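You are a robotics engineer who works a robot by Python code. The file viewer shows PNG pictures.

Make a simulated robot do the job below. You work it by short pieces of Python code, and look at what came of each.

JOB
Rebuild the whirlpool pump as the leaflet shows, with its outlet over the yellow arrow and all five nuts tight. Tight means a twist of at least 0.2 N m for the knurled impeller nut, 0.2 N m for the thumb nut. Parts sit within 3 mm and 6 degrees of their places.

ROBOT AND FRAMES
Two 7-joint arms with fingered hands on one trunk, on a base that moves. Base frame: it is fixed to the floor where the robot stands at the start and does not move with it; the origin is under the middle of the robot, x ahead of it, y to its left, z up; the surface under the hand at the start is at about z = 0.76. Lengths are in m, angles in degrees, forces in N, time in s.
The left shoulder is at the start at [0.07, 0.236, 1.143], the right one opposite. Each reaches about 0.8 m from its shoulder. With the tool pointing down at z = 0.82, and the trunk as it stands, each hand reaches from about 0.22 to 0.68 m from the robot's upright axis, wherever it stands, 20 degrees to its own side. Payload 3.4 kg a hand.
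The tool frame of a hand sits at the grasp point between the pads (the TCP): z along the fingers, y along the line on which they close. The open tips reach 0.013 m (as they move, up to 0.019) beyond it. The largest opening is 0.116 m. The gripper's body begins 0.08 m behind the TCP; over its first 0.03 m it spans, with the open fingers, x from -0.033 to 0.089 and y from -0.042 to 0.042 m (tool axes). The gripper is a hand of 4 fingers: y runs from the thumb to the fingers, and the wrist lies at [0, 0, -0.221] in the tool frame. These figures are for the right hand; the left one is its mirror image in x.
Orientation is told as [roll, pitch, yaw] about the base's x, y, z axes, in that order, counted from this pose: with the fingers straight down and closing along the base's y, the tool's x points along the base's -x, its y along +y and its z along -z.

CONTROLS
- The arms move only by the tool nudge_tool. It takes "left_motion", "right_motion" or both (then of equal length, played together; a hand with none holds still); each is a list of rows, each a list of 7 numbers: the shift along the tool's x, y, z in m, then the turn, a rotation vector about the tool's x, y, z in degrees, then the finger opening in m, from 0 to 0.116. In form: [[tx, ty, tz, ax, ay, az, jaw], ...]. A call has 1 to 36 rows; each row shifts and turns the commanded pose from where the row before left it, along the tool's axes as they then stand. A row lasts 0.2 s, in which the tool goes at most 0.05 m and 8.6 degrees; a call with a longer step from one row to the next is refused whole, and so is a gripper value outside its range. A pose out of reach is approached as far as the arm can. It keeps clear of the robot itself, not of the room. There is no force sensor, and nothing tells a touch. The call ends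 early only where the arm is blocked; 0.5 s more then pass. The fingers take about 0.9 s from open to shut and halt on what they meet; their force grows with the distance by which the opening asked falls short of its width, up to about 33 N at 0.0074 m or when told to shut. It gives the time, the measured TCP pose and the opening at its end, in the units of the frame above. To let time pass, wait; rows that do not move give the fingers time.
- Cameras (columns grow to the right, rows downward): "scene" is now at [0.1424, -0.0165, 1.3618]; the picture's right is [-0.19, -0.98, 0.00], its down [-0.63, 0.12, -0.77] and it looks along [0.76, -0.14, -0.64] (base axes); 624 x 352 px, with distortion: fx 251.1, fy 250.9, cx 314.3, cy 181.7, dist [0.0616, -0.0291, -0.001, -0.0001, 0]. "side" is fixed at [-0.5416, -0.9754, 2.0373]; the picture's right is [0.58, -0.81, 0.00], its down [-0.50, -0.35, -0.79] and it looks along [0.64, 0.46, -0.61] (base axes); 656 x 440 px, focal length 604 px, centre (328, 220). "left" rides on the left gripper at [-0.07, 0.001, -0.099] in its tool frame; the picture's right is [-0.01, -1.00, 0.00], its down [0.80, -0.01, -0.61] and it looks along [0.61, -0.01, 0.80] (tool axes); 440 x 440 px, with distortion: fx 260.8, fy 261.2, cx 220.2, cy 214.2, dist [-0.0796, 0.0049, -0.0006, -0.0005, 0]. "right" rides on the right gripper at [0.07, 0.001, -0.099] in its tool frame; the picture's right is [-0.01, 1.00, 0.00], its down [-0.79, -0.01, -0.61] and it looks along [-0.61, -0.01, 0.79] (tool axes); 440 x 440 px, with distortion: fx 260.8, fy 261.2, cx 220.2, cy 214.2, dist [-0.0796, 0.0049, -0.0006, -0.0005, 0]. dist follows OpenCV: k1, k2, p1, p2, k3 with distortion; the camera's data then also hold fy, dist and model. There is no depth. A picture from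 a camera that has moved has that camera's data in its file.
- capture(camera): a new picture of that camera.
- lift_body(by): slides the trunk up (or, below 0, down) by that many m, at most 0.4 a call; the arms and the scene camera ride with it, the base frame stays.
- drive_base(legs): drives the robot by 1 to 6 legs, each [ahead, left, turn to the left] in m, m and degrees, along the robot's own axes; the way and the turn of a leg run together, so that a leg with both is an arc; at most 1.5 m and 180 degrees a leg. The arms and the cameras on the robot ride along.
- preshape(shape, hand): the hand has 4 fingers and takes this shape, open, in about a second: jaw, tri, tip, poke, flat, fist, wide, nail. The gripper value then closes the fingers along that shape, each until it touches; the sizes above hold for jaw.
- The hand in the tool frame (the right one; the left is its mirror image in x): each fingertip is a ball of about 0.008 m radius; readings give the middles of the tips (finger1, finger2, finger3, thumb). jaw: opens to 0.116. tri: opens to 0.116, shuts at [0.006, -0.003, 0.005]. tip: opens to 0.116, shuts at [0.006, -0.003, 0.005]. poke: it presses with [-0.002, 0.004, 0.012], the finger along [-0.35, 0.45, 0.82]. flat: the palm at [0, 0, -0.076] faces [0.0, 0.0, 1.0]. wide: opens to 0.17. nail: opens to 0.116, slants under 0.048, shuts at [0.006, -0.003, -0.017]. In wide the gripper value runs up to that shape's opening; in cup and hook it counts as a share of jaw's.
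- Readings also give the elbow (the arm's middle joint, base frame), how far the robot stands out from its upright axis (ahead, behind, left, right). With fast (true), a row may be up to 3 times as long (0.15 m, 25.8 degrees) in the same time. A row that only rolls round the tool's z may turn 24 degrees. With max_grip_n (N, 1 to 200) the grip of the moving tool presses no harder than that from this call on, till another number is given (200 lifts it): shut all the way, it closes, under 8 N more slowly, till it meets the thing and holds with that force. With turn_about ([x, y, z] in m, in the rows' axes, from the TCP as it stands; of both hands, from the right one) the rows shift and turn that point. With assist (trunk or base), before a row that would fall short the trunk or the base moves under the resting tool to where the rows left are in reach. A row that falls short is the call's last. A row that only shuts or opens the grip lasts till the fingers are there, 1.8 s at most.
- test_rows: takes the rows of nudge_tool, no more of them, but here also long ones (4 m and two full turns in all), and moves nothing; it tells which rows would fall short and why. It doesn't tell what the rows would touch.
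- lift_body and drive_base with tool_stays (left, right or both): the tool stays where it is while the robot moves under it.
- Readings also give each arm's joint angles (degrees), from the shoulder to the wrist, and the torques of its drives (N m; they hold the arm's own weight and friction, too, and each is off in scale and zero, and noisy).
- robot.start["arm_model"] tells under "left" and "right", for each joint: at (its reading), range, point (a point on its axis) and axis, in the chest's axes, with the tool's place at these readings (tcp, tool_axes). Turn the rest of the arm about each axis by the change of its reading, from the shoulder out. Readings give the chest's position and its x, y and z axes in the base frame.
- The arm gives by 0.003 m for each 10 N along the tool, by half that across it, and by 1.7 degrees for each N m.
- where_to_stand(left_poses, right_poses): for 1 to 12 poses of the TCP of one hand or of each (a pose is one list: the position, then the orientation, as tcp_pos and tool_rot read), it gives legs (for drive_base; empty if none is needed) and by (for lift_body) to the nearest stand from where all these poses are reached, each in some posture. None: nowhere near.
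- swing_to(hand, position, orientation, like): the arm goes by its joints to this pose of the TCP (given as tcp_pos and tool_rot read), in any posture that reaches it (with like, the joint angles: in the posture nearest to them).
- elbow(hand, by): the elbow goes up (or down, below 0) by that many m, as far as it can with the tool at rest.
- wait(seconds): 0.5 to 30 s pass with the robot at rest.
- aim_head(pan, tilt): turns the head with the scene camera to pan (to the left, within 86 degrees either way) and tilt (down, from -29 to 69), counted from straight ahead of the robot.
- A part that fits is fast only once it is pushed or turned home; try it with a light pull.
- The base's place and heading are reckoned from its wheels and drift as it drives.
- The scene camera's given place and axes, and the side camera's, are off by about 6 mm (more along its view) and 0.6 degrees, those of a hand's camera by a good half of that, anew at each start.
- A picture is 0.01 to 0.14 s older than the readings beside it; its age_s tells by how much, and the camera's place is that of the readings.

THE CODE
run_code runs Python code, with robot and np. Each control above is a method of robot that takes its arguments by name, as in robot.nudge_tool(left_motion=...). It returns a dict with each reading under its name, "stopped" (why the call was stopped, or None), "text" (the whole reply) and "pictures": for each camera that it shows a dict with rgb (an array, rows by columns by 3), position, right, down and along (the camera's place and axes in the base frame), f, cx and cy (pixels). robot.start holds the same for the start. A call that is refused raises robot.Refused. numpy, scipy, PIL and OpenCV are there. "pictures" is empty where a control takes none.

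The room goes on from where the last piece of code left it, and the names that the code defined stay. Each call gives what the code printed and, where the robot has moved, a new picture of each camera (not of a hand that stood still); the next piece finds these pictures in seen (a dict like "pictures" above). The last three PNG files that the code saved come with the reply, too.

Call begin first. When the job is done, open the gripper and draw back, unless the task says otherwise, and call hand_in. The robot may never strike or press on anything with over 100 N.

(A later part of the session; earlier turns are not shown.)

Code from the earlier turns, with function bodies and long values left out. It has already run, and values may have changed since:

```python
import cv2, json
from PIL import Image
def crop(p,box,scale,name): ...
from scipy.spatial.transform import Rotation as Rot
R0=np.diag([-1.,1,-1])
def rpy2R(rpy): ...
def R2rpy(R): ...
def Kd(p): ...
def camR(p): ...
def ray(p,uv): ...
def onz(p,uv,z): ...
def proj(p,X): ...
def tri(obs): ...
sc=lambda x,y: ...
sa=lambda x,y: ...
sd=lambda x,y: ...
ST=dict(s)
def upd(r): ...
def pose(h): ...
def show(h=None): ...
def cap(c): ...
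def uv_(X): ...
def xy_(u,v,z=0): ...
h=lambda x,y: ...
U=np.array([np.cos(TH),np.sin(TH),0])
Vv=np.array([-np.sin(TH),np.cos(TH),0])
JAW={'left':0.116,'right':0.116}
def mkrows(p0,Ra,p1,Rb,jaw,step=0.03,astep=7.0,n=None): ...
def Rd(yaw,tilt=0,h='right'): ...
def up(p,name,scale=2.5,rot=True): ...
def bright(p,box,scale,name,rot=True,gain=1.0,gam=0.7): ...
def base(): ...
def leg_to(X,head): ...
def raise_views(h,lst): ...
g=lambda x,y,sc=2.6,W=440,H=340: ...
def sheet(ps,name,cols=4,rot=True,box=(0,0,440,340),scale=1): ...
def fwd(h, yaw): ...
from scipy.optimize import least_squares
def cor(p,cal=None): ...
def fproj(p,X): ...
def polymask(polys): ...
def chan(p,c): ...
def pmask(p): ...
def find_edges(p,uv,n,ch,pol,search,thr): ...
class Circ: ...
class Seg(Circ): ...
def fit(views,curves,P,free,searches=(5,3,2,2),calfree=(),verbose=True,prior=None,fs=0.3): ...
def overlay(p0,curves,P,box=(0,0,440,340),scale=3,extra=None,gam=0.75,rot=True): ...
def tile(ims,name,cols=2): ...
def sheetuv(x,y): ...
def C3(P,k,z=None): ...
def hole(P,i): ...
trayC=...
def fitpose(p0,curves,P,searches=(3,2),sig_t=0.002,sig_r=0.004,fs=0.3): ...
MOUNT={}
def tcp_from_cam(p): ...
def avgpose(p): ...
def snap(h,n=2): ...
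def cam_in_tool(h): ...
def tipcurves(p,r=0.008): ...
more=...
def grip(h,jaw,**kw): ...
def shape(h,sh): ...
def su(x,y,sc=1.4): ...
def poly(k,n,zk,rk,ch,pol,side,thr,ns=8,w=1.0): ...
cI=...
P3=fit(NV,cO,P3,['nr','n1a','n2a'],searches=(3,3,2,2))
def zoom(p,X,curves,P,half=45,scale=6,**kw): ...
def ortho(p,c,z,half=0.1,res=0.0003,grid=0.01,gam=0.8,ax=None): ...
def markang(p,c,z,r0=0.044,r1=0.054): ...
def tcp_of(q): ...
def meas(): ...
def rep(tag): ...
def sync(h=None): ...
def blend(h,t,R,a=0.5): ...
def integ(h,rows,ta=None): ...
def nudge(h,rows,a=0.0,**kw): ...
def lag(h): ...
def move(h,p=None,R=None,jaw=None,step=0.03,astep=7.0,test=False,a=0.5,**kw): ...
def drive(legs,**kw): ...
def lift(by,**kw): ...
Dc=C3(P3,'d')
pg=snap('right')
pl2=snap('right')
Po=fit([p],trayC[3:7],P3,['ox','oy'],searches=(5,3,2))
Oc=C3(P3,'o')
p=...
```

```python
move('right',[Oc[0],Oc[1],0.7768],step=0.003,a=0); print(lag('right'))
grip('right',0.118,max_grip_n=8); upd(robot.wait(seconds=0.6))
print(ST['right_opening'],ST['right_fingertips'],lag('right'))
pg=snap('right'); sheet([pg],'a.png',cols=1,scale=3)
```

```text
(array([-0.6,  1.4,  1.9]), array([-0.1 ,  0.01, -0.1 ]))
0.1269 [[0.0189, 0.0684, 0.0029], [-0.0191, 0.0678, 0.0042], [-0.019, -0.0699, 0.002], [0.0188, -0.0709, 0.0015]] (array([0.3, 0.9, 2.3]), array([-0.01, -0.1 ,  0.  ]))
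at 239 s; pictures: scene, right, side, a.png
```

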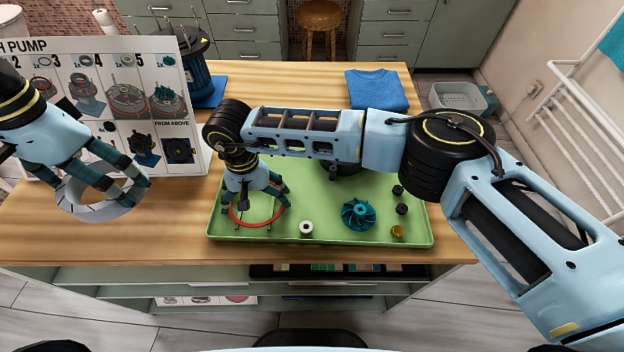

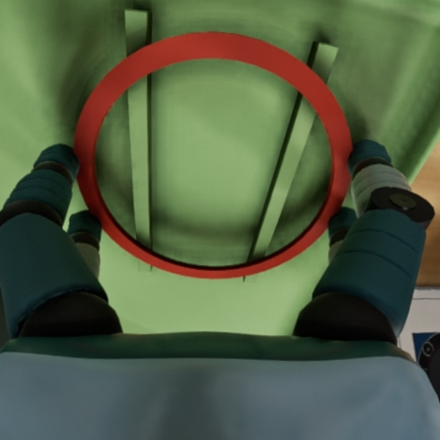

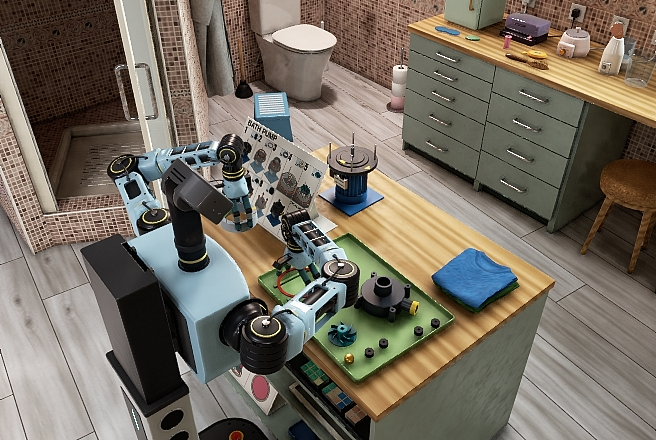

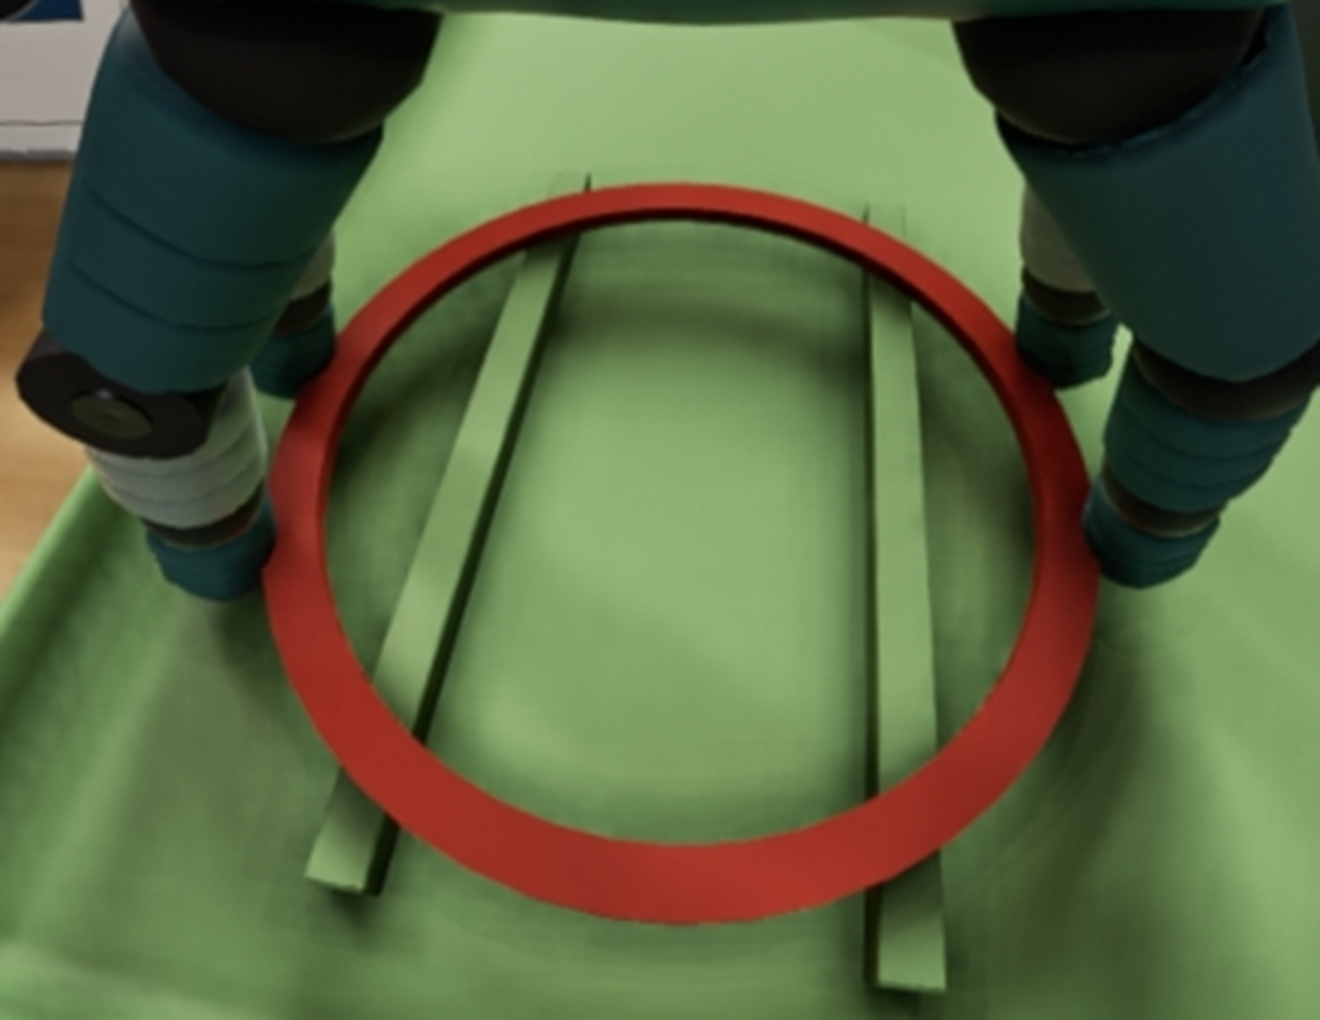

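```python
def toolview(p):
    t,Rm=cam_in_tool(p['hand']); q=dict(p); q['position']=t; q['right'],q['down'],q['along']=Rm.T; q['cor']=True; p.setdefault('_ch',{}); q['_ch']=p['_ch']; return q
# part frame in the tool frame: z up = -tool z
def PF(P):
    return np.array([P['hx'],P['hy'],P['hz']]), R0@Rot.from_rotvec([P['hrx'],P['hry'],0]).as_matrix()@Rot.from_euler('z',P.get('hrz',0)).as_matrix()
def hc(dz,r):
    def fn(P,p):
        c,R=PF(P); return c+R[:,2]*dz,r,R
    return fn
OT=0.0037
heldO=[Circ(hc(OT,0.0658),'red',-1,'far',thr=6),Circ(hc(OT,0.0576),'red',1,'near',thr=6),Circ(hc(0,0.0658),'red',-1,'near',thr=6),Circ(hc(0,0.0576),'red',1,'far',thr=6)]
def held(p,curves,H,free=('hx','hy','hz','hrx','hry'),searches=(6,4,2,2),v=True,**kw):
    H=fit([toolview(p)],curves,H,list(free),searches=searches,verbose=False,**kw)
    if v: print('held mm',np.round(np.array([H['hx'],H['hy'],H['hz']])*1e3,2),'deg',np.round(np.degrees([H['hrx'],H['hry'],H.get('hrz',0)]),2),'res',round(np.median(np.abs(np.concatenate(fit.r))),2),len(np.concatenate(fit.r)))
    return H
HO=held(pg,heldO,dict(hx=0,hy=0,hz=0.004,hrx=0,hry=0))
move('right',[Oc[0],Oc[1],0.789],step=0.003,a=0); print(ST['right_opening'],lag('right'))
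HO=held(snap('right',1),heldO,HO)
for i in range(2):
    upd(robot.wait(seconds=10)); HO=held(snap('right',1),heldO,HO); print(ST['right_opening'],ST['right_fingertips'])
```

```text
held mm [ 0.2  -0.94  4.67] deg [-0.04  0.22  0.  ] res 0.14 115
0.1269 (array([-1.3, -0. ,  0. ]), array([ 0. , -0. , -0.1]))
held mm [ 0.2  -0.9   5.28] deg [-0.11  0.12  0.  ] res 0.2 121
held mm [ 0.28 -0.83  5.16] deg [0.09 0.74 0.  ] res 0.2 122
0.1277 [[0.0189, 0.0684, 0.0029], [-0.0191, 0.0678, 0.0042], [-0.019, -0.0699, 0.002], [0.0188, -0.0709, 0.0015]]
held mm [ 0.27 -1.08  5.45] deg [-0.    0.13  0.  ] res 0.19 120
0.1262 [[0.0189, 0.0684, 0.0029], [-0.0191, 0.0678, 0.0042], [-0.019, -0.0699, 0.002], [0.0188, -0.0709, 0.0015]]
at 261 s; pictures: scene, right, side
```

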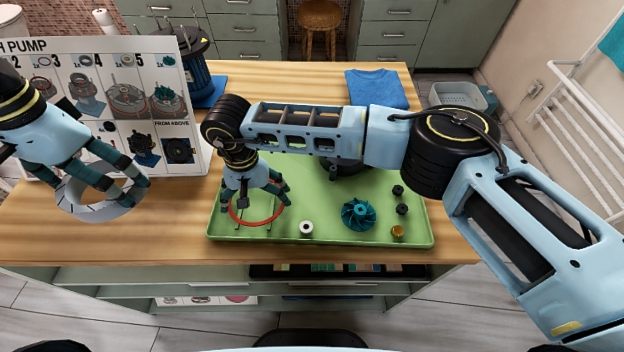

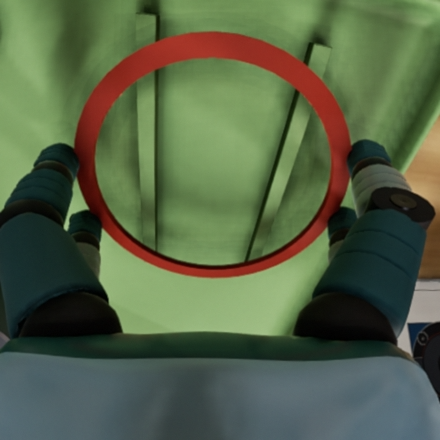

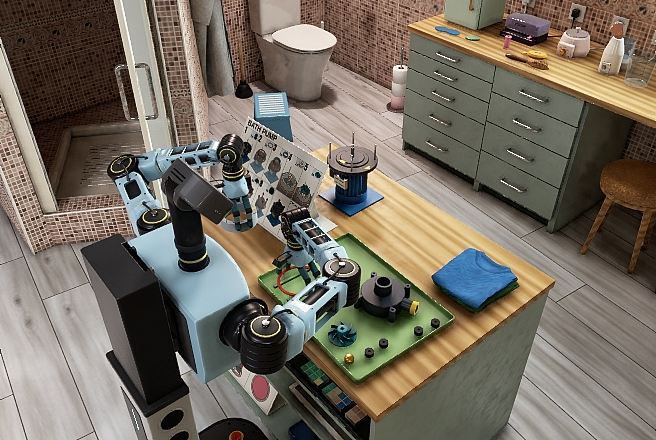

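```python
def rb(x,y,z):
    b,hd=base(); a=np.radians(hd); return b+np.array([x*np.cos(a)-y*np.sin(a),x*np.sin(a)+y*np.cos(a),z])
def rho(r,h='right',tilt=0): return Rd(r+base()[1],tilt,h)
move('right',[Oc[0],Oc[1],0.90],step=0.012)
move('right',rb(0.39,-0.17,0.90),rho(25),step=0.015,astep=4)
move('left',rb(0.39,0.17,0.90),rho(160,'left'),step=0.015,astep=4)
lift(0.2)
HO=held(snap('right',1),heldO,HO); show(); print(ST['stands out'])
drive([[-0.045,0,0]]); drive([[0,-0.34,0]])
HO=held(snap('right',1),heldO,HO)
print(uv_(base()[0]),base()[1]+15)
upd(robot.aim_head(pan=-35,tilt=65))
```

```text
held mm [1.86 0.75 7.68] deg [ 5.18 12.22  0.  ] res 0.08 7
left [0.4627, -0.0892, 1.0998] [0.0, 0.1, 144.6] open 0.1013 wide q [91.1, 54.7, -82.6, 123.2, -85.1, 96.4, 139.2]
right [0.3712, -0.4185, 1.1002] [0.0, -0.2, 9.6] open 0.1177 wide q [90.0, 53.6, -81.3, 122.6, -85.6, 97.1, 133.9]
base [0.041, -0.1475, -15.6] chest z 1.278 t 274.0
[0.45, 0.263, 0.507, 0.504]
Traceback (most recent call last):
  File "code34", line 11, in <module>
    HO=held(snap('right',1),heldO,HO)
  File "code33", line 14, in held
    H=fit([toolview(p)],curves,H,list(free),searches=searches,verbose=False,**kw)
ValueError: need at least one array to concatenate
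at 279 s; pictures: scene, right, left, side
```

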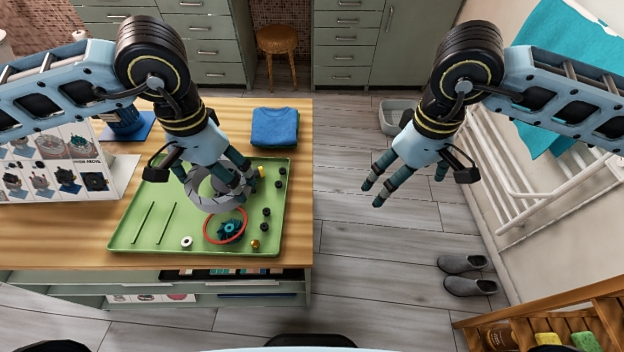

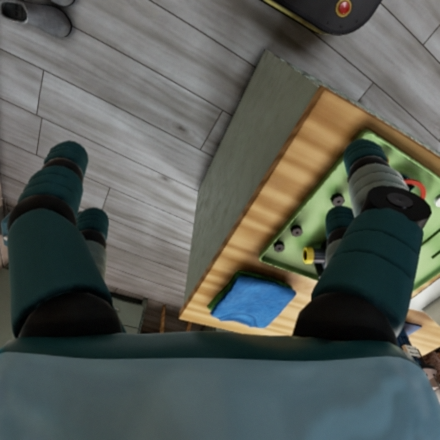

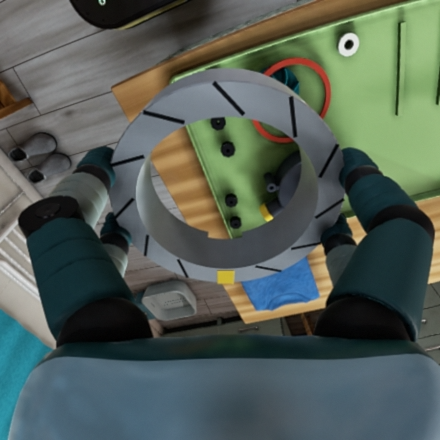

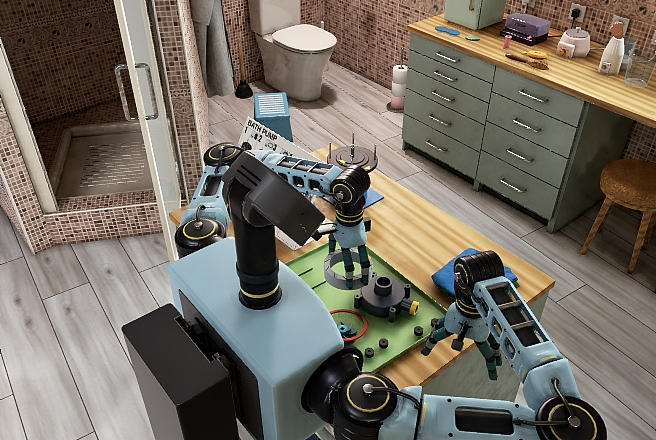

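```python
drive([[0,0.34,0]]); drive([[0.03,0,0]])
lift(-0.17)
shape('right','jaw')
upd(robot.aim_head(pan=0,tilt=58))
print(uv_(base()[0]),base()[1]+15)
OV=[]
for (u,v,z),yaw,tilt in [((0.46,-0.24,0.89),0,0),((0.46,-0.27,0.87),75,15),((0.48,-0.24,0.89),165,0)]:
    move('right',xy_(u,v,z),Rd(yaw,tilt)); OV.append(snap('right',2))
sheet(OV,'a.png',cols=2,scale=2)
```

```text
[ 0.0642 -0.1374  0.    ] -0.1999999999999993
move err right [ 0.0008 -0.0022 -0.0027] 0.1
at 296 s; pictures: scene, right, left, side, a.png
```

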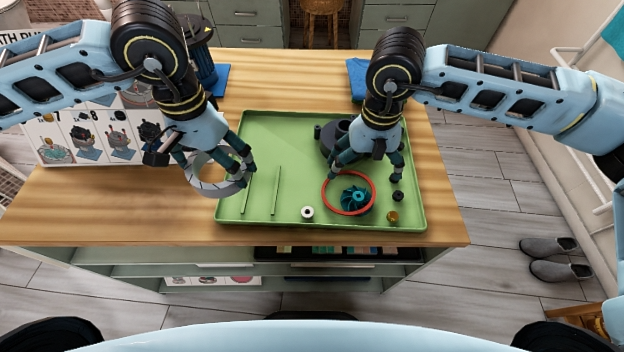

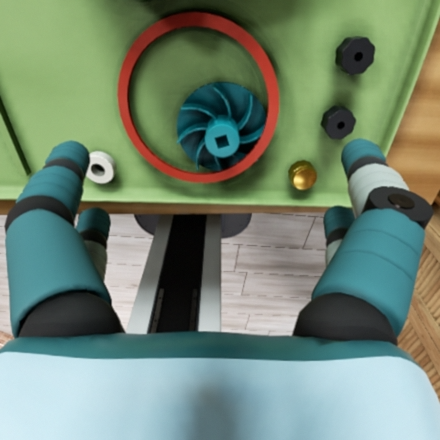

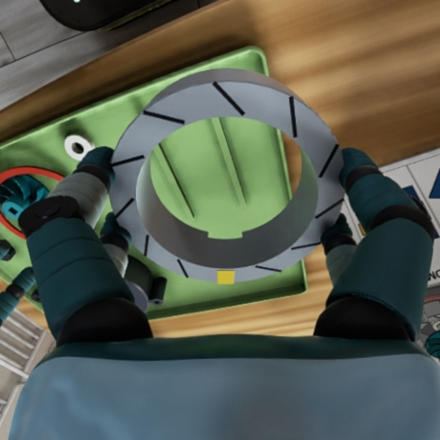

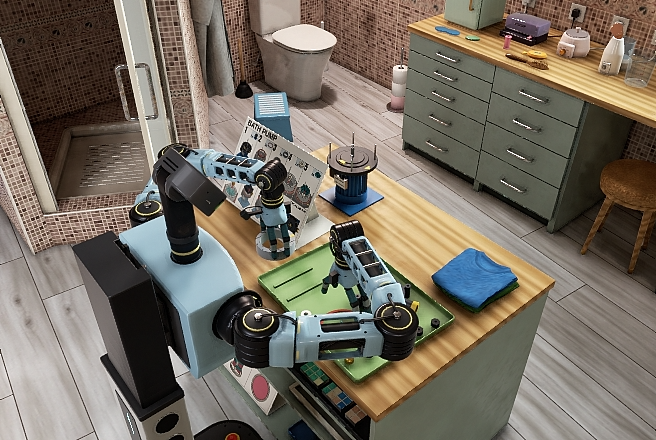

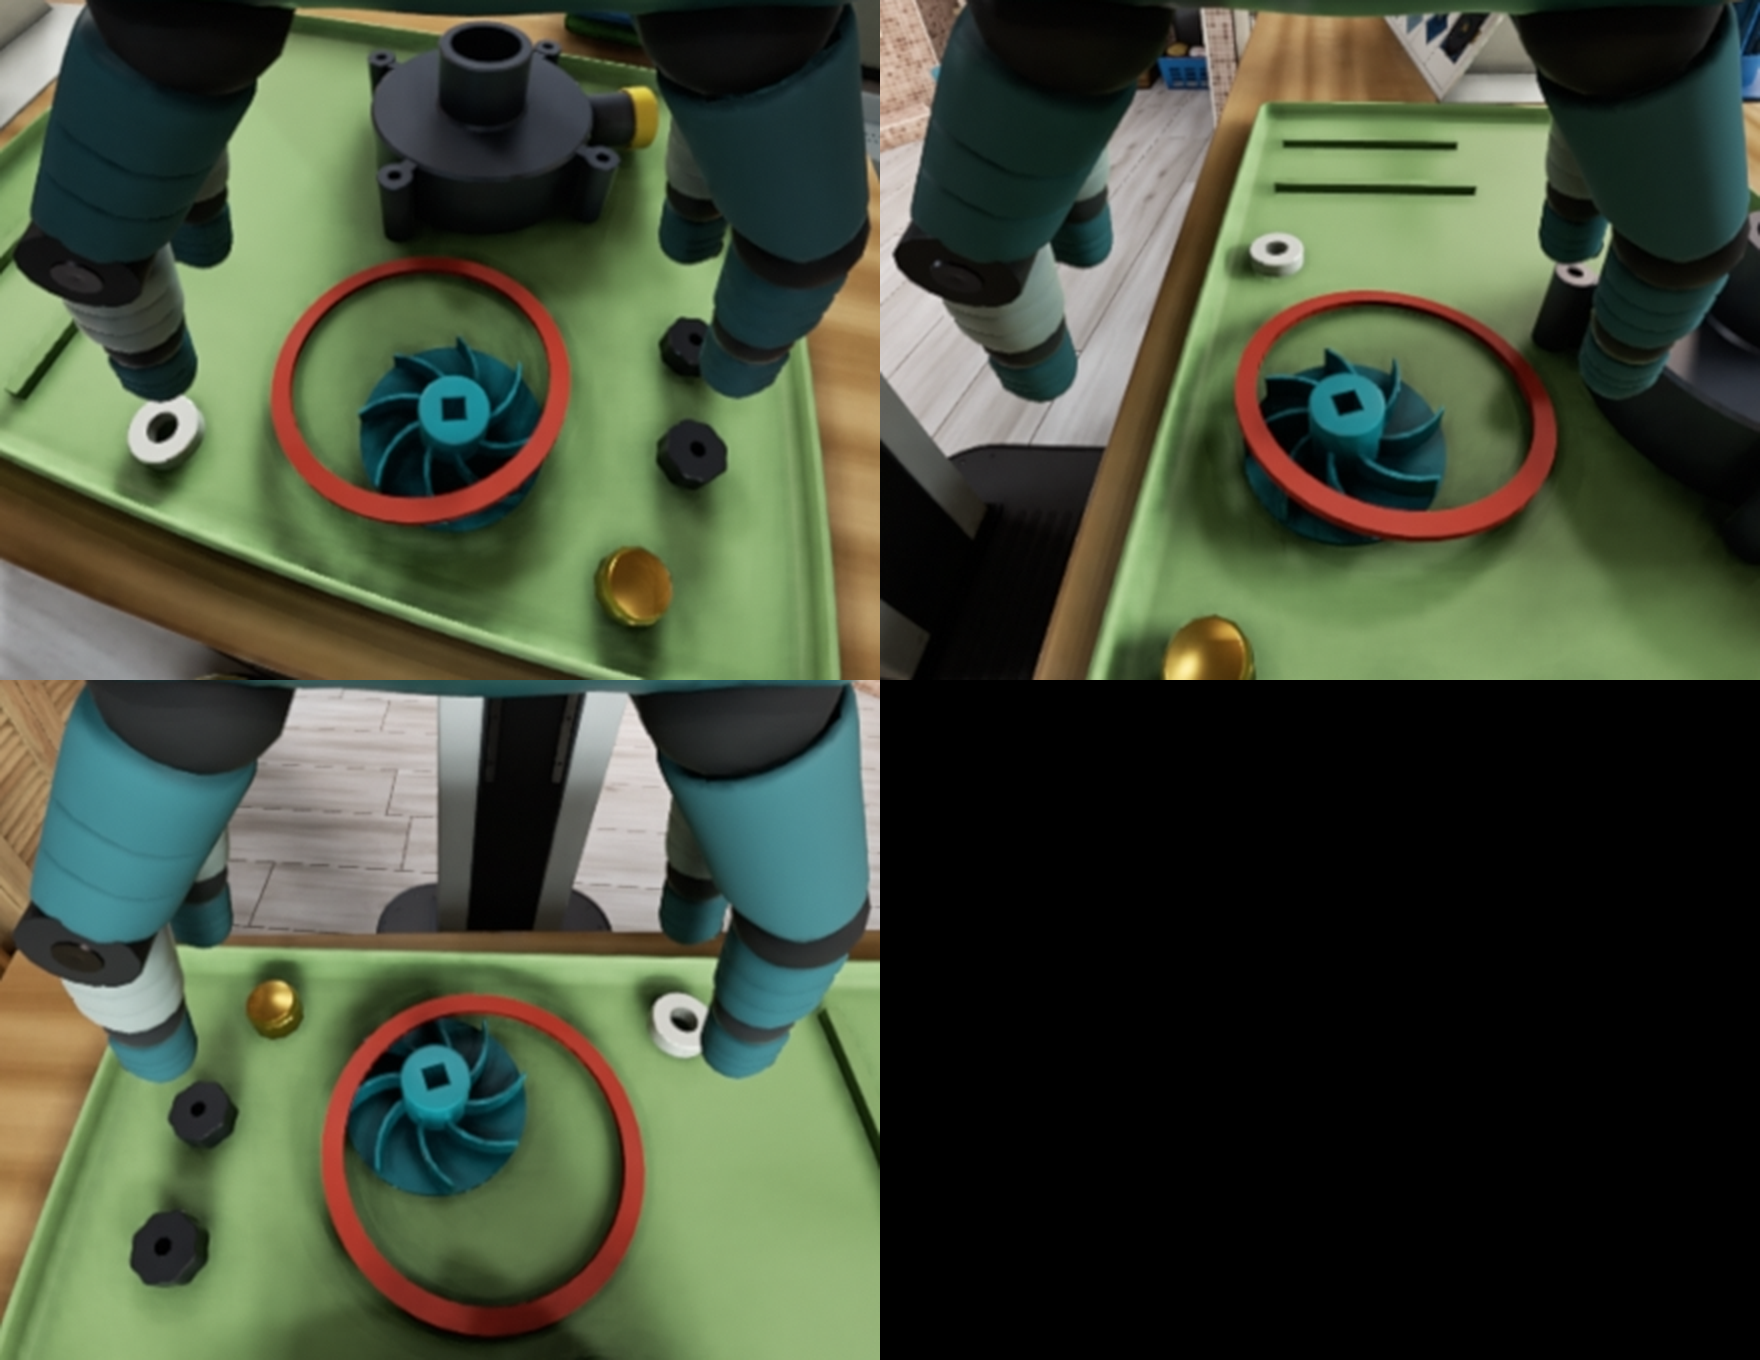

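```python
def WF(P): return np.array([P['wx'],P['wy'],P['wz']]), Rot.from_rotvec([P['wrx'],P['wry'],0]).as_matrix()@Rot.from_euler('z',P.get('wrz',0)).as_matrix()
def wc(dz,r):
    def fn(P,p):
        c,R=WF(P); return c+R[:,2]*dz,r,R
    return fn
worldO=[Circ(wc(OT,0.0658),'red',-1,'far',thr=6),Circ(wc(OT,0.0576),'red',1,'near',thr=6),Circ(wc(0,0.0658),'red',-1,'near',thr=6),Circ(wc(0,0.0576),'red',1,'far',thr=6)]
def ringinit(views,W,rmid=0.0617):
    obs=[]
    for p in views:
        m=(chan(p,'red')>45)&(p['rgb'][...,1].astype(int)-p['rgb'][...,2]<25); ys,xs=np.nonzero(m); k=np.random.choice(len(xs),150); pc=cor(p); obs.append((pc['position'],ray(pc,np.c_[xs[k],ys[k]])))
    keys=['wx','wy','wz','wrx','wry']
    def res(x):
        c,R=WF(dict(zip(keys,x))); n=R[:,2]; c=c+n*OT/2
        return np.concatenate([np.linalg.norm(o+v*(((c-o)@n)/(v@n))[:,None]-c,axis=1)-rmid for o,v in obs])
    return dict(zip(keys,least_squares(res,[W[k] for k in keys],loss='soft_l1',f_scale=0.004).x))
c=xy_(0.49,-0.225,0.775)
WO=ringinit(OV,dict(wx=c[0],wy=c[1],wz=c[2],wrx=0,wry=0))
WO=fit(OV,worldO,WO,['wx','wy','wz','wrx','wry'],searches=(4,3,2))
P4=fit(OV,cI[:1]+cI[2:],P3,['ix','iy','iz','ia'],searches=(7,5,3,2))
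P4=fit(OV,trayC[2:3]+more[2:3],P4,['sx','sy','sz'],searches=(7,5,3,2))
print(uv_(C3(P4,'i')),uv_(C3(P4,'s')),uv_(C3(P3,'i')),uv_(C3(P3,'s')))
c,R=WF(WO); print(uv_(c),np.degrees(np.arccos(R[2,2])))
for a in range(0,360,20):
    e=np.cos(np.radians(a))*U+np.sin(np.radians(a))*Vv; X=c+R@e*0.0617
    print(a,uv_(X),'to imp',round(np.linalg.norm((X-C3(P4,'i'))[:2]),4),'to seal',round(np.linalg.norm((X-C3(P4,'s'))[:2]),4))
Image.fromarray(ortho(OV[2],c,0.772,0.12)).save('a.png')
```

```text
n 396 med 0.305 per view [0.35, 0.4, 0.17]
{'wx': 0.4147, 'wy': -0.3429, 'wz': 0.7751, 'wrx': -0.0638, 'wry': 0.0962}
n 171 med 0.198 per view [0.46, 0.3, 0.15]
{'ix': 0.3888, 'iy': -0.3571, 'iz': 0.7934, 'ia': 0.0462}
n 69 med 0.172 per view [0.16, 0.14, 0.26]
{'sx': 0.3872, 'sy': -0.2337, 'sz': 0.7756}
[ 0.468  -0.2443  0.7934] [ 0.4344 -0.1255  0.7756] [ 0.4672 -0.2447  0.7942] [ 0.434  -0.1256  0.7762]
[ 0.4893 -0.2239  0.7751] 6.61089658347096
0 [ 0.5508 -0.2241  0.7704] to imp 0.0852 to seal 0.1526
20 [ 0.5471 -0.2031  0.7689] to imp 0.0891 to seal 0.1368
40 [ 0.5363 -0.1846  0.7681] to imp 0.0907 to seal 0.1178
60 [ 0.5199 -0.1708  0.7681] to imp 0.0899 to seal 0.0967
80 [ 0.4998 -0.1634  0.769 ] to imp 0.0869 to seal 0.0756
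100 [ 0.4784 -0.1634  0.7707] to imp 0.0816 to seal 0.058
120 [ 0.4584 -0.1706  0.7728] to imp 0.0743 to seal 0.0511
140 [ 0.4421 -0.1843  0.7753] to imp 0.0654 to seal 0.0593
160 [ 0.4314 -0.2027  0.7777] to imp 0.0554 to seal 0.0773
180 [ 0.4278 -0.2237  0.7798] to imp 0.0452 to seal 0.0985
200 [ 0.4316 -0.2448  0.7813] to imp 0.0364 to seal 0.1193
220 [ 0.4423 -0.2633  0.7821] to imp 0.032 to seal 0.138
240 [ 0.4587 -0.2771  0.7821] to imp 0.0341 to seal 0.1535
260 [ 0.4788 -0.2844  0.7811] to imp 0.0416 to seal 0.165
280 [ 0.5002 -0.2845  0.7795] to imp 0.0515 to seal 0.1721
300 [ 0.5203 -0.2773  0.7773] to imp 0.0618 to seal 0.1743
320 [ 0.5366 -0.2636  0.7749] to imp 0.0712 to seal 0.1718
340 [ 0.5472 -0.2451  0.7725] to imp 0.0792 to seal 0.1644
at 296 s; pictures: a.png
```

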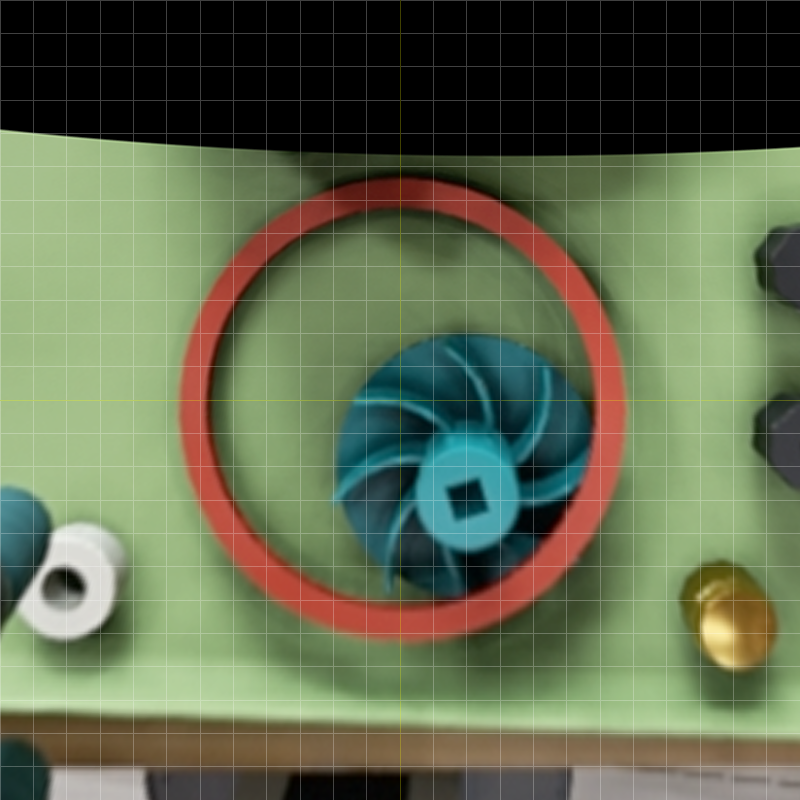

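```python
move('right',xy_(0.47,-0.26,0.95),Rd(30))
FP={}
for o in (0.06,0.03,0.012):
    grip('right',o,max_grip_n=20); upd(robot.wait(seconds=0.5)); FP[o]=snap('right',2)
def fingerplane(p,x=0.019):
    q=toolview(p); res=0.0002; ys=np.arange(-0.075,0.075,res); zs=np.arange(-0.085,0.02,res)
    X=np.stack(np.broadcast_arrays(x,ys[None,:],zs[:,None]),-1); uv=fproj(q,X.reshape(-1,3)).reshape(len(zs),len(ys),2).astype(np.float32)
    im=cv2.remap(((p['rgb']/255.)**0.6*255).astype(np.uint8),uv[...,0],uv[...,1],cv2.INTER_CUBIC); ov=im.copy()
    for y in np.arange(-0.07,0.071,0.01): k=int((y+0.075)/res); cv2.line(ov,(k,0),(k,999),(255,255,0) if abs(y)<1e-6 else (255,255,255),1)
    for z in np.arange(-0.08,0.021,0.01): k=int((z+0.085)/res); cv2.line(ov,(0,k),(999,k),(255,255,0) if abs(z)<1e-6 else (255,255,255),1)
    im=cv2.addWeighted(im,0.7,ov,0.3,0)
    for t in p['tips']:
        if t[0]*x>0: cv2.circle(im,(int((t[1]+0.075)/res),int((t[2]+0.085)/res)),int(0.008/res),(255,0,255),1)
    return im
tile([fingerplane(FP[0.012]),fingerplane(FP[0.012],-0.019),fingerplane(FP[0.03]),fingerplane(FP[0.03],-0.019),fingerplane(FP[0.06],-0.019),fingerplane(OV[0],-0.019)],'a.png')
```

```text
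at 307 s; pictures: scene, right, side, a.png
```

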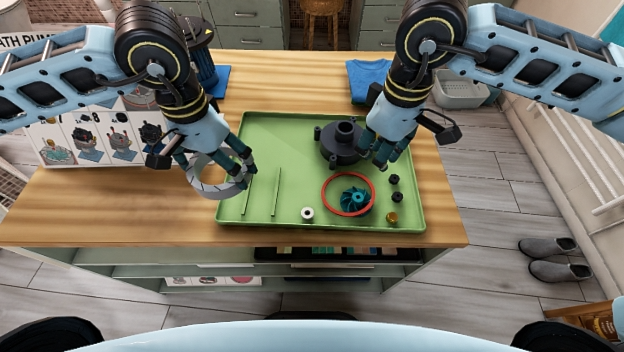

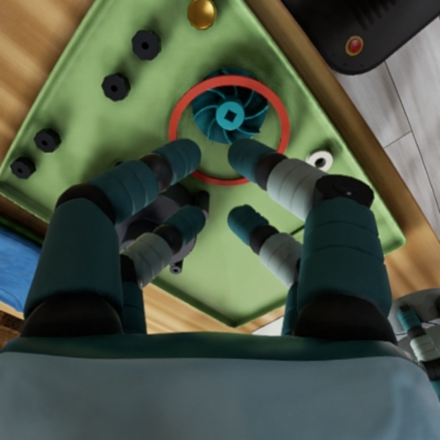

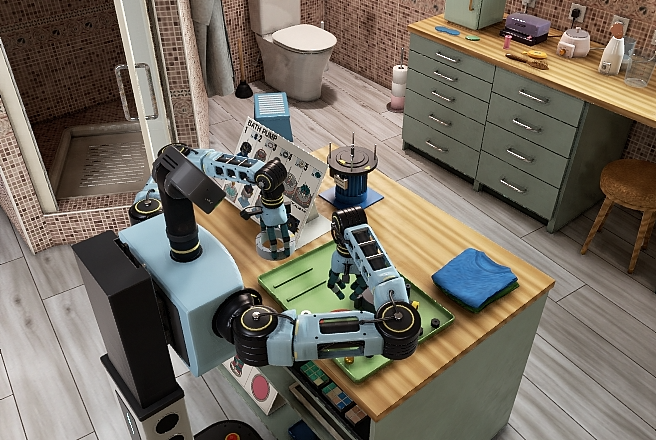

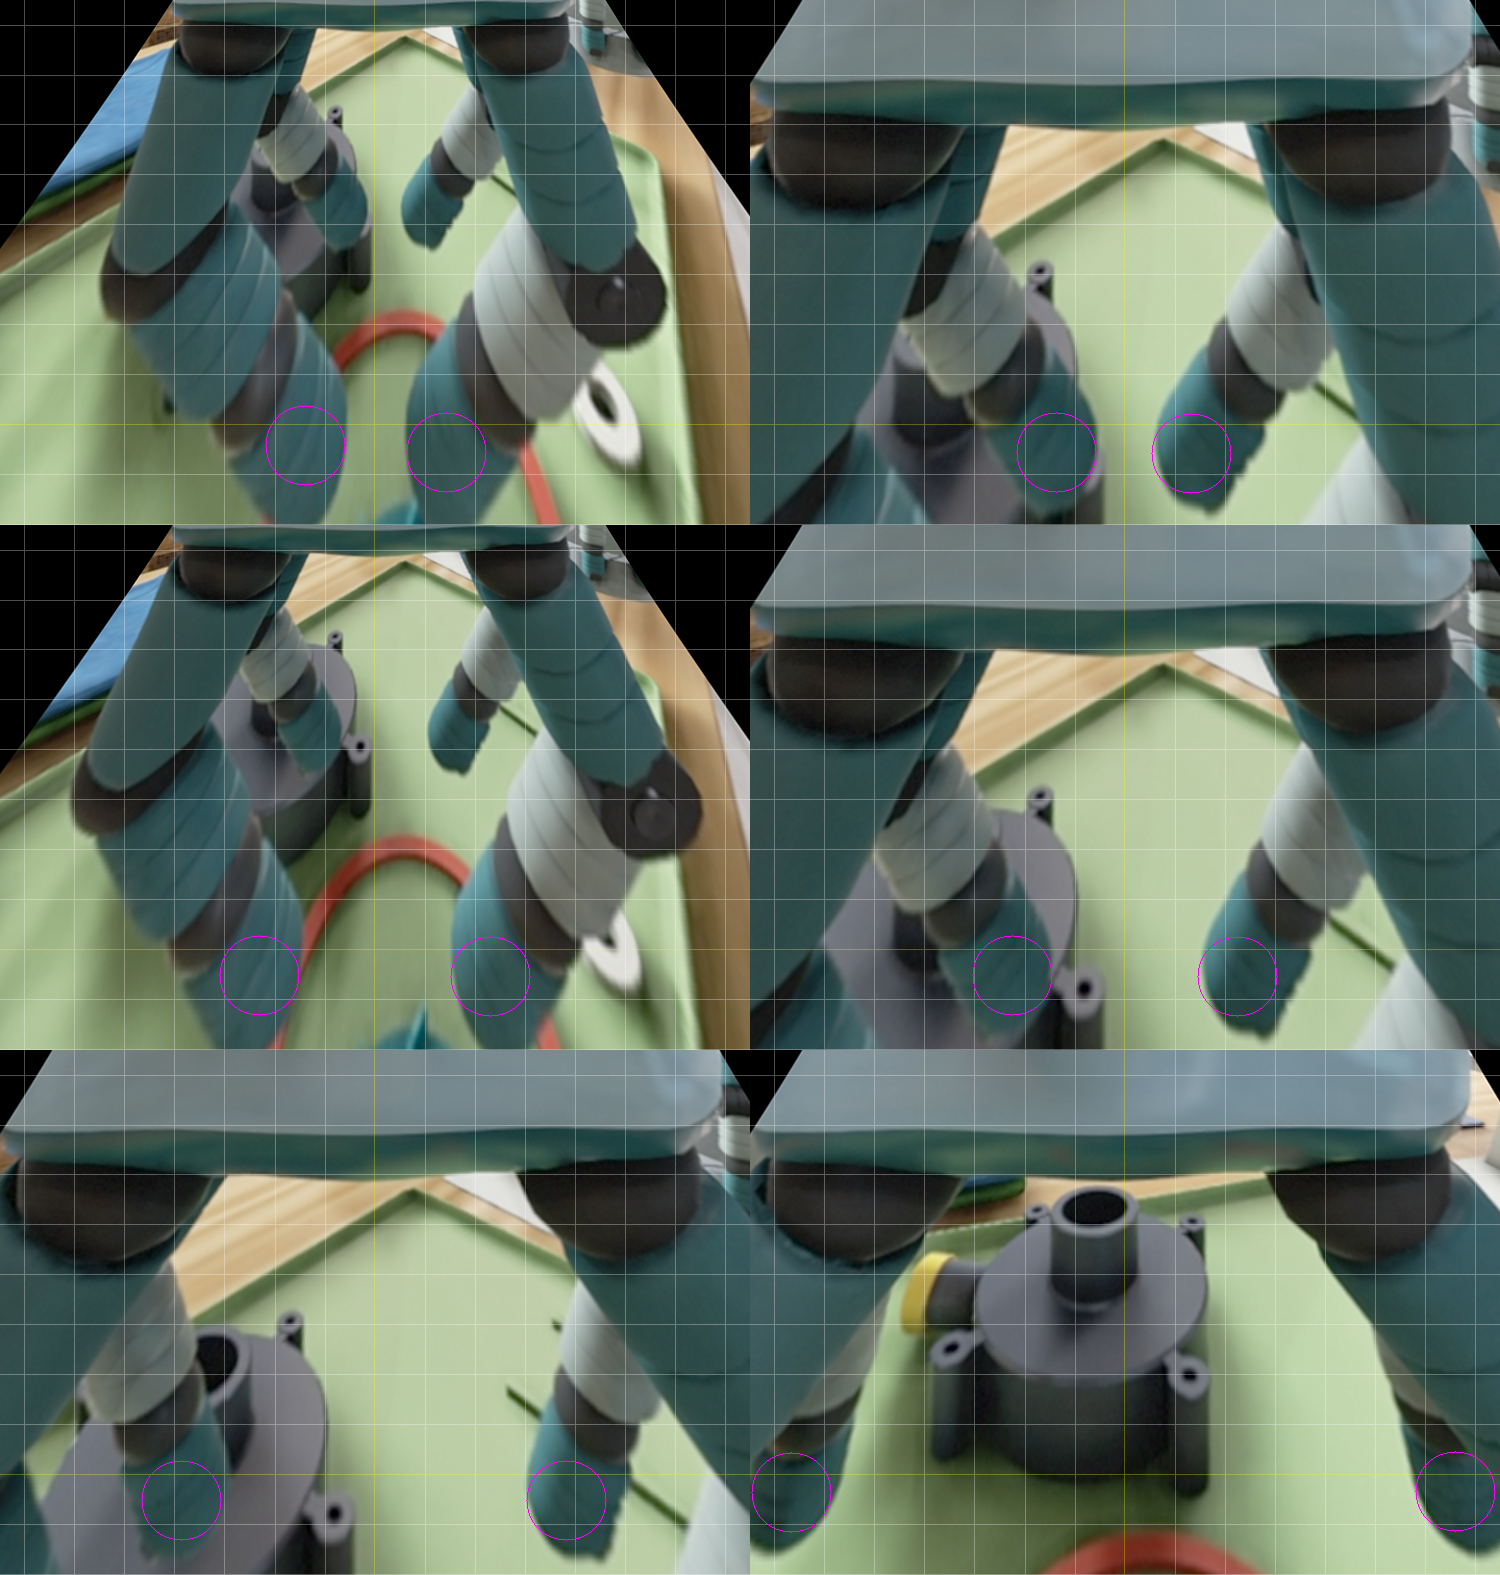

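```python
def pinchpose(WO,a=127):
    c,R=WF(WO); n=R[:,2]; e=R@(np.cos(np.radians(a))*U+np.sin(np.radians(a))*Vv)
    Rt=np.array([np.cross(e,-n),e,-n]).T
    return c+n*(OT/2+0.0042)+0.0587*e,Rt,n
tp,Rt,n=pinchpose(WO); print(tp,R2rpy(Rt))
grip('right',0.017)
move('right',tp+n*0.06,Rt)
move('right',tp+n*0.022,Rt,step=0.01)
def fingermask(p,grow=0.002):
    q=toolview(p); m=np.zeros((440,440),np.uint8); m[330:]=1
    for t in p['tips']:
        sg=np.sign(t[1]); ya=abs(t[1]); py=np.interp(ya,[0.008,0.014,0.023,0.038,0.066,0.08],[0.039,0.043,0.048,0.052,0.058,0.064]); pz=np.interp(ya,[0.008,0.038,0.066],[-0.031,-0.038,-0.04])
        ch=[(np.array(t),0.0085),(np.array([t[0],sg*py,pz]),0.0125),(np.array([t[0],sg*0.03,-0.085]),0.012)]
        for (A,ra),(B,rb_) in zip(ch[:-1],ch[1:]):
            for f in np.linspace(0,1,14):
                X=A+(B-A)*f; r=ra+(rb_-ra)*f+grow; uv=fproj(q,X[None])[0]; d=(X-q['position'])@q['along']
                cv2.circle(m,(int(uv[0]),int(uv[1])),int(r/d*q['f']*1.05),1,-1)
    return m>0
_snap1=snap
def snap(h,n=2):
    p=_snap1(h,n)
    if h in MOUNT and not(p['shape']=='jaw' and p['open']>0.11): p['mask']=fingermask(p)
    return p
p=snap('right'); W2=fit([p],worldO,WO,['wx','wy','wz'],searches=(4,3,2)); print(WF(W2)[0]-WF(WO)[0])
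im=p['rgb'].copy(); im[p['mask']]=im[p['mask']]*0.6+90; up(dict(rgb=im),'a.png',2)
```

```text
[ 0.3932 -0.2882  0.7797] [-1.3283  6.4767 21.9248]
move err right [ 0.0004  0.0017 -0.0032] 0.3
n 78 med 0.308 per view [0.31]
{'wx': 0.4154, 'wy': -0.343, 'wz': 0.7748}
[ 0.0007 -0.0001 -0.0003]
at 311 s; pictures: scene, right, side, a.png
```

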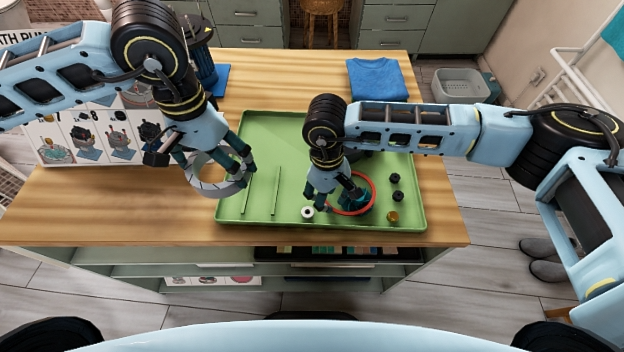

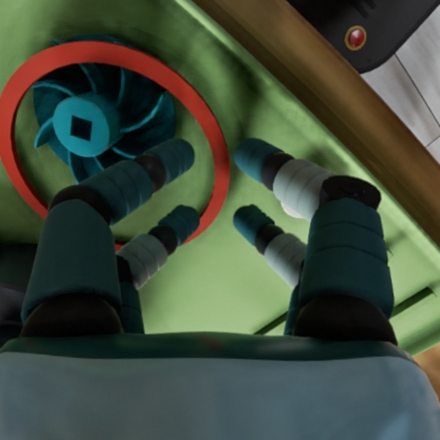

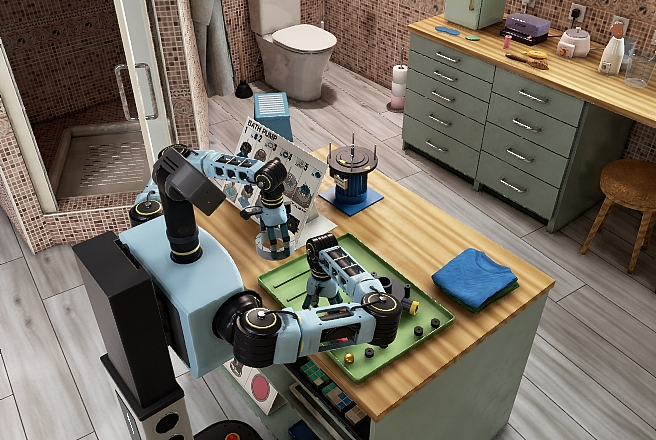

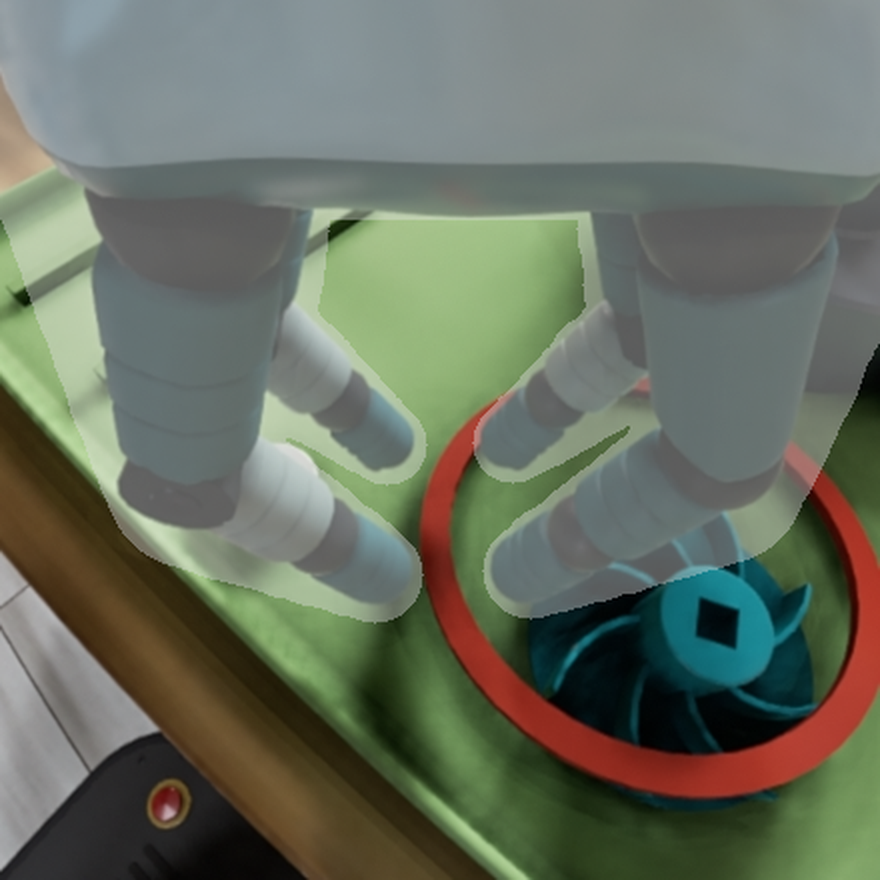

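```python
move('right',tp,Rt,step=0.005); print(lag('right'))
p=snap('right'); HO=held(p,heldO,dict(hx=0,hy=-0.0587,hz=0.006,hrx=0,hry=0)); print(p['tips'])
Image.fromarray(overlay(toolview(p),heldO,HO)).save('a.png')
```

```text
(array([0.1, 0.6, 0.8]), array([ 0.07, -0.01,  0.08]))
held mm [ -0.06 -59.87   7.58] deg [0.13 1.08 0.  ] res 0.17 65
[[ 0.0191  0.0173  0.0045]
 [-0.0194  0.0155  0.0036]
 [-0.0191 -0.0173  0.0054]
 [ 0.0191 -0.0177  0.0036]]
at 312 s; pictures: scene, right, side, a.png
```

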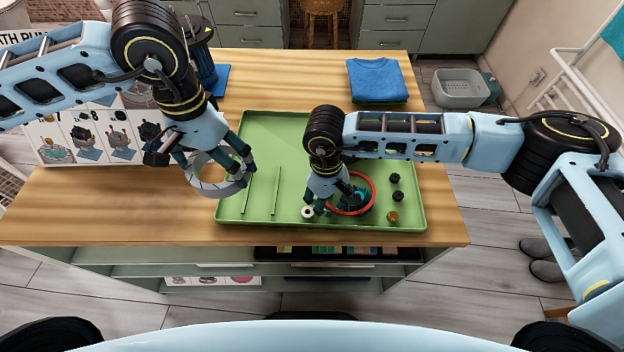

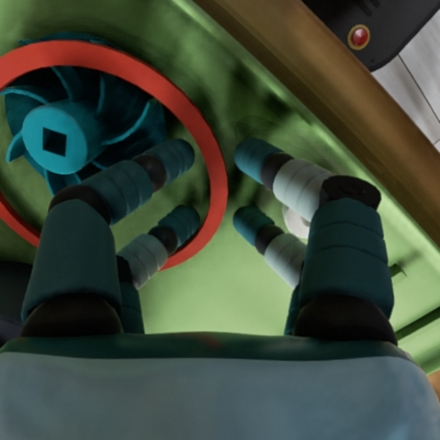

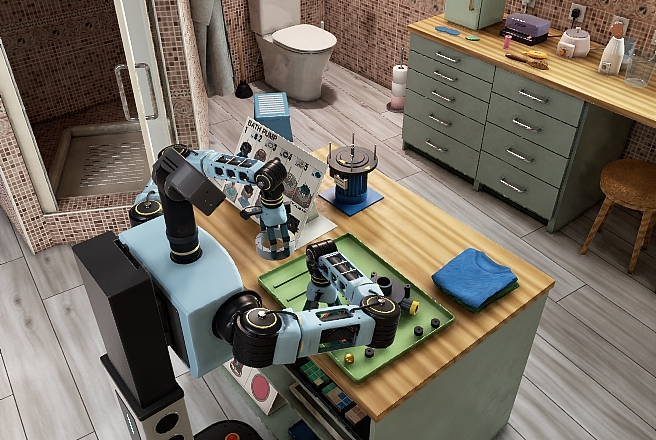

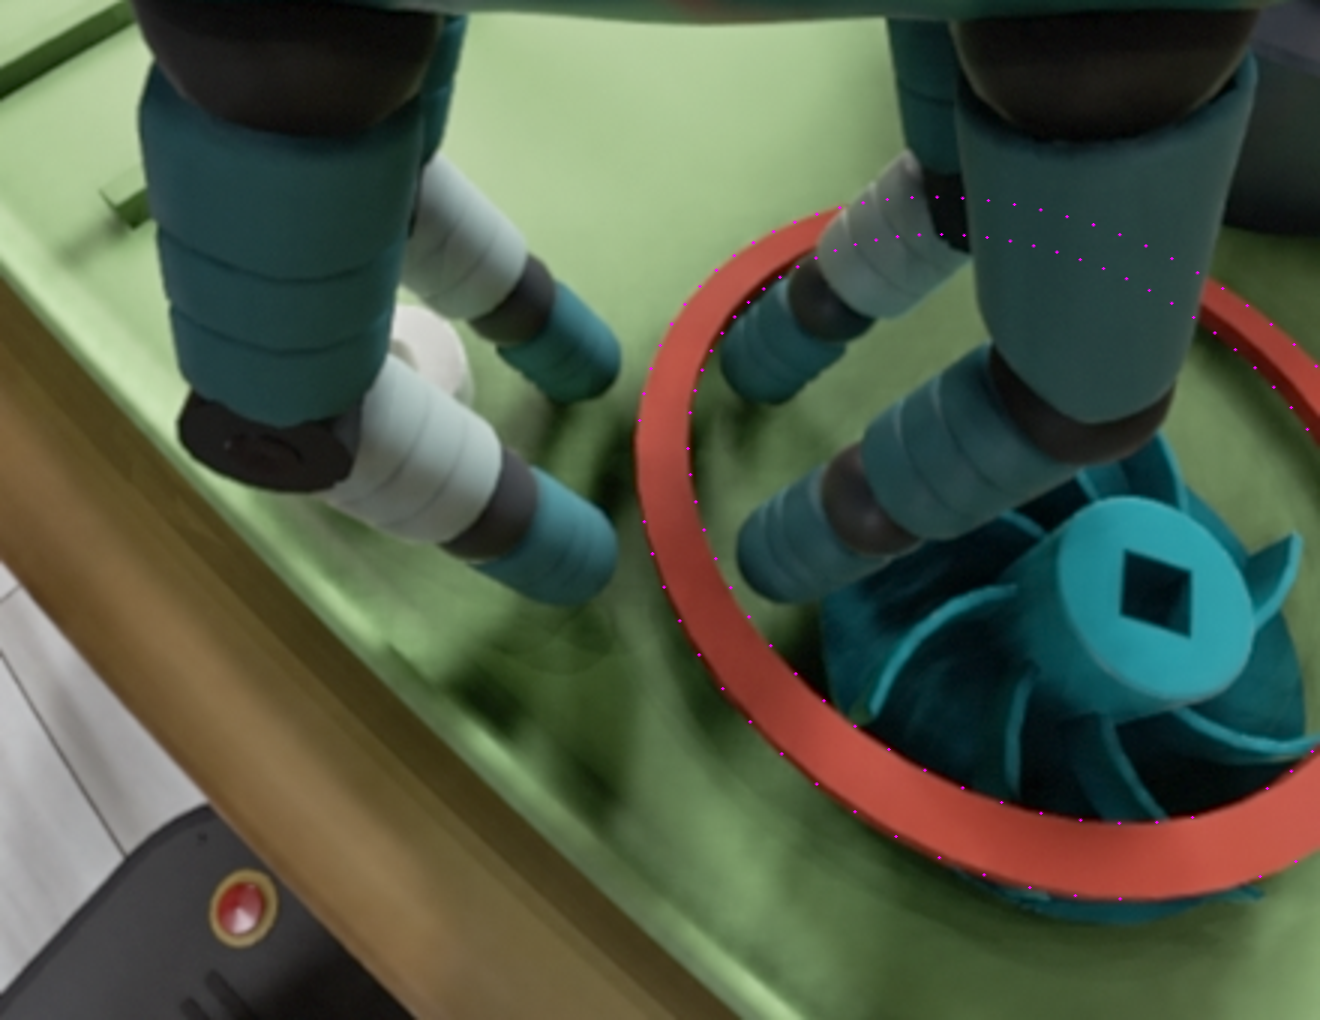

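```python
nudge('right',[[0,-0.0008,0.002,0,0,0,JAW['right']],[0,0,0,0,0,0,JAW['right']]]); print(lag('right'))
p=snap('right'); HO=held(p,heldO,HO)
grip('right',0.0,max_grip_n=15); upd(robot.wait(seconds=0.5)); print(ST['right_opening'],ST['right_fingertips'],lag('right'))
pg=snap('right'); HO=held(pg,heldO,HO)
nudge('right',[[0,0,-0.004,0,0,0,0.0]]*4); print(ST['right_opening'],ST['right_fingertips'],lag('right'))
p=snap('right'); HO=held(p,heldO,HO)
tile([overlay(toolview(pg),heldO,HO,scale=2),overlay(toolview(p),heldO,HO,scale=2)],'a.png')
```

```text
(array([0.2, 1. , 2.5]), array([ 0.15, -0.2 ,  0.08]))
held mm [  0.06 -59.39   7.21] deg [-0.01  1.29  0.  ] res 0.17 66
0.0047 [[0.0193, 0.0071, 0.0044], [-0.0189, 0.0085, 0.0045], [-0.0182, -0.0058, 0.0042], [0.0198, -0.0105, 0.0044]] (array([ 0.3, -0.6,  2.3]), array([ 0.3 , -0.03, -0.04]))
held mm [ -2.72 -57.41   1.04] deg [-9.94 -1.34  0.  ] res 0.1 40
0.0 [[0.0186, 0.0048, 0.0036], [-0.019, 0.0057, 0.0037], [-0.0188, -0.005, 0.0041], [0.019, -0.0045, 0.0041]] (array([-1.1, -1.4,  0.9]), array([ 0.09,  0.21, -0.03]))
held mm [ -2.85 -58.95  20.87] deg [0.21 0.66 0.  ] res 0.2 59
at 317 s; pictures: scene, right, side, a.png
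```

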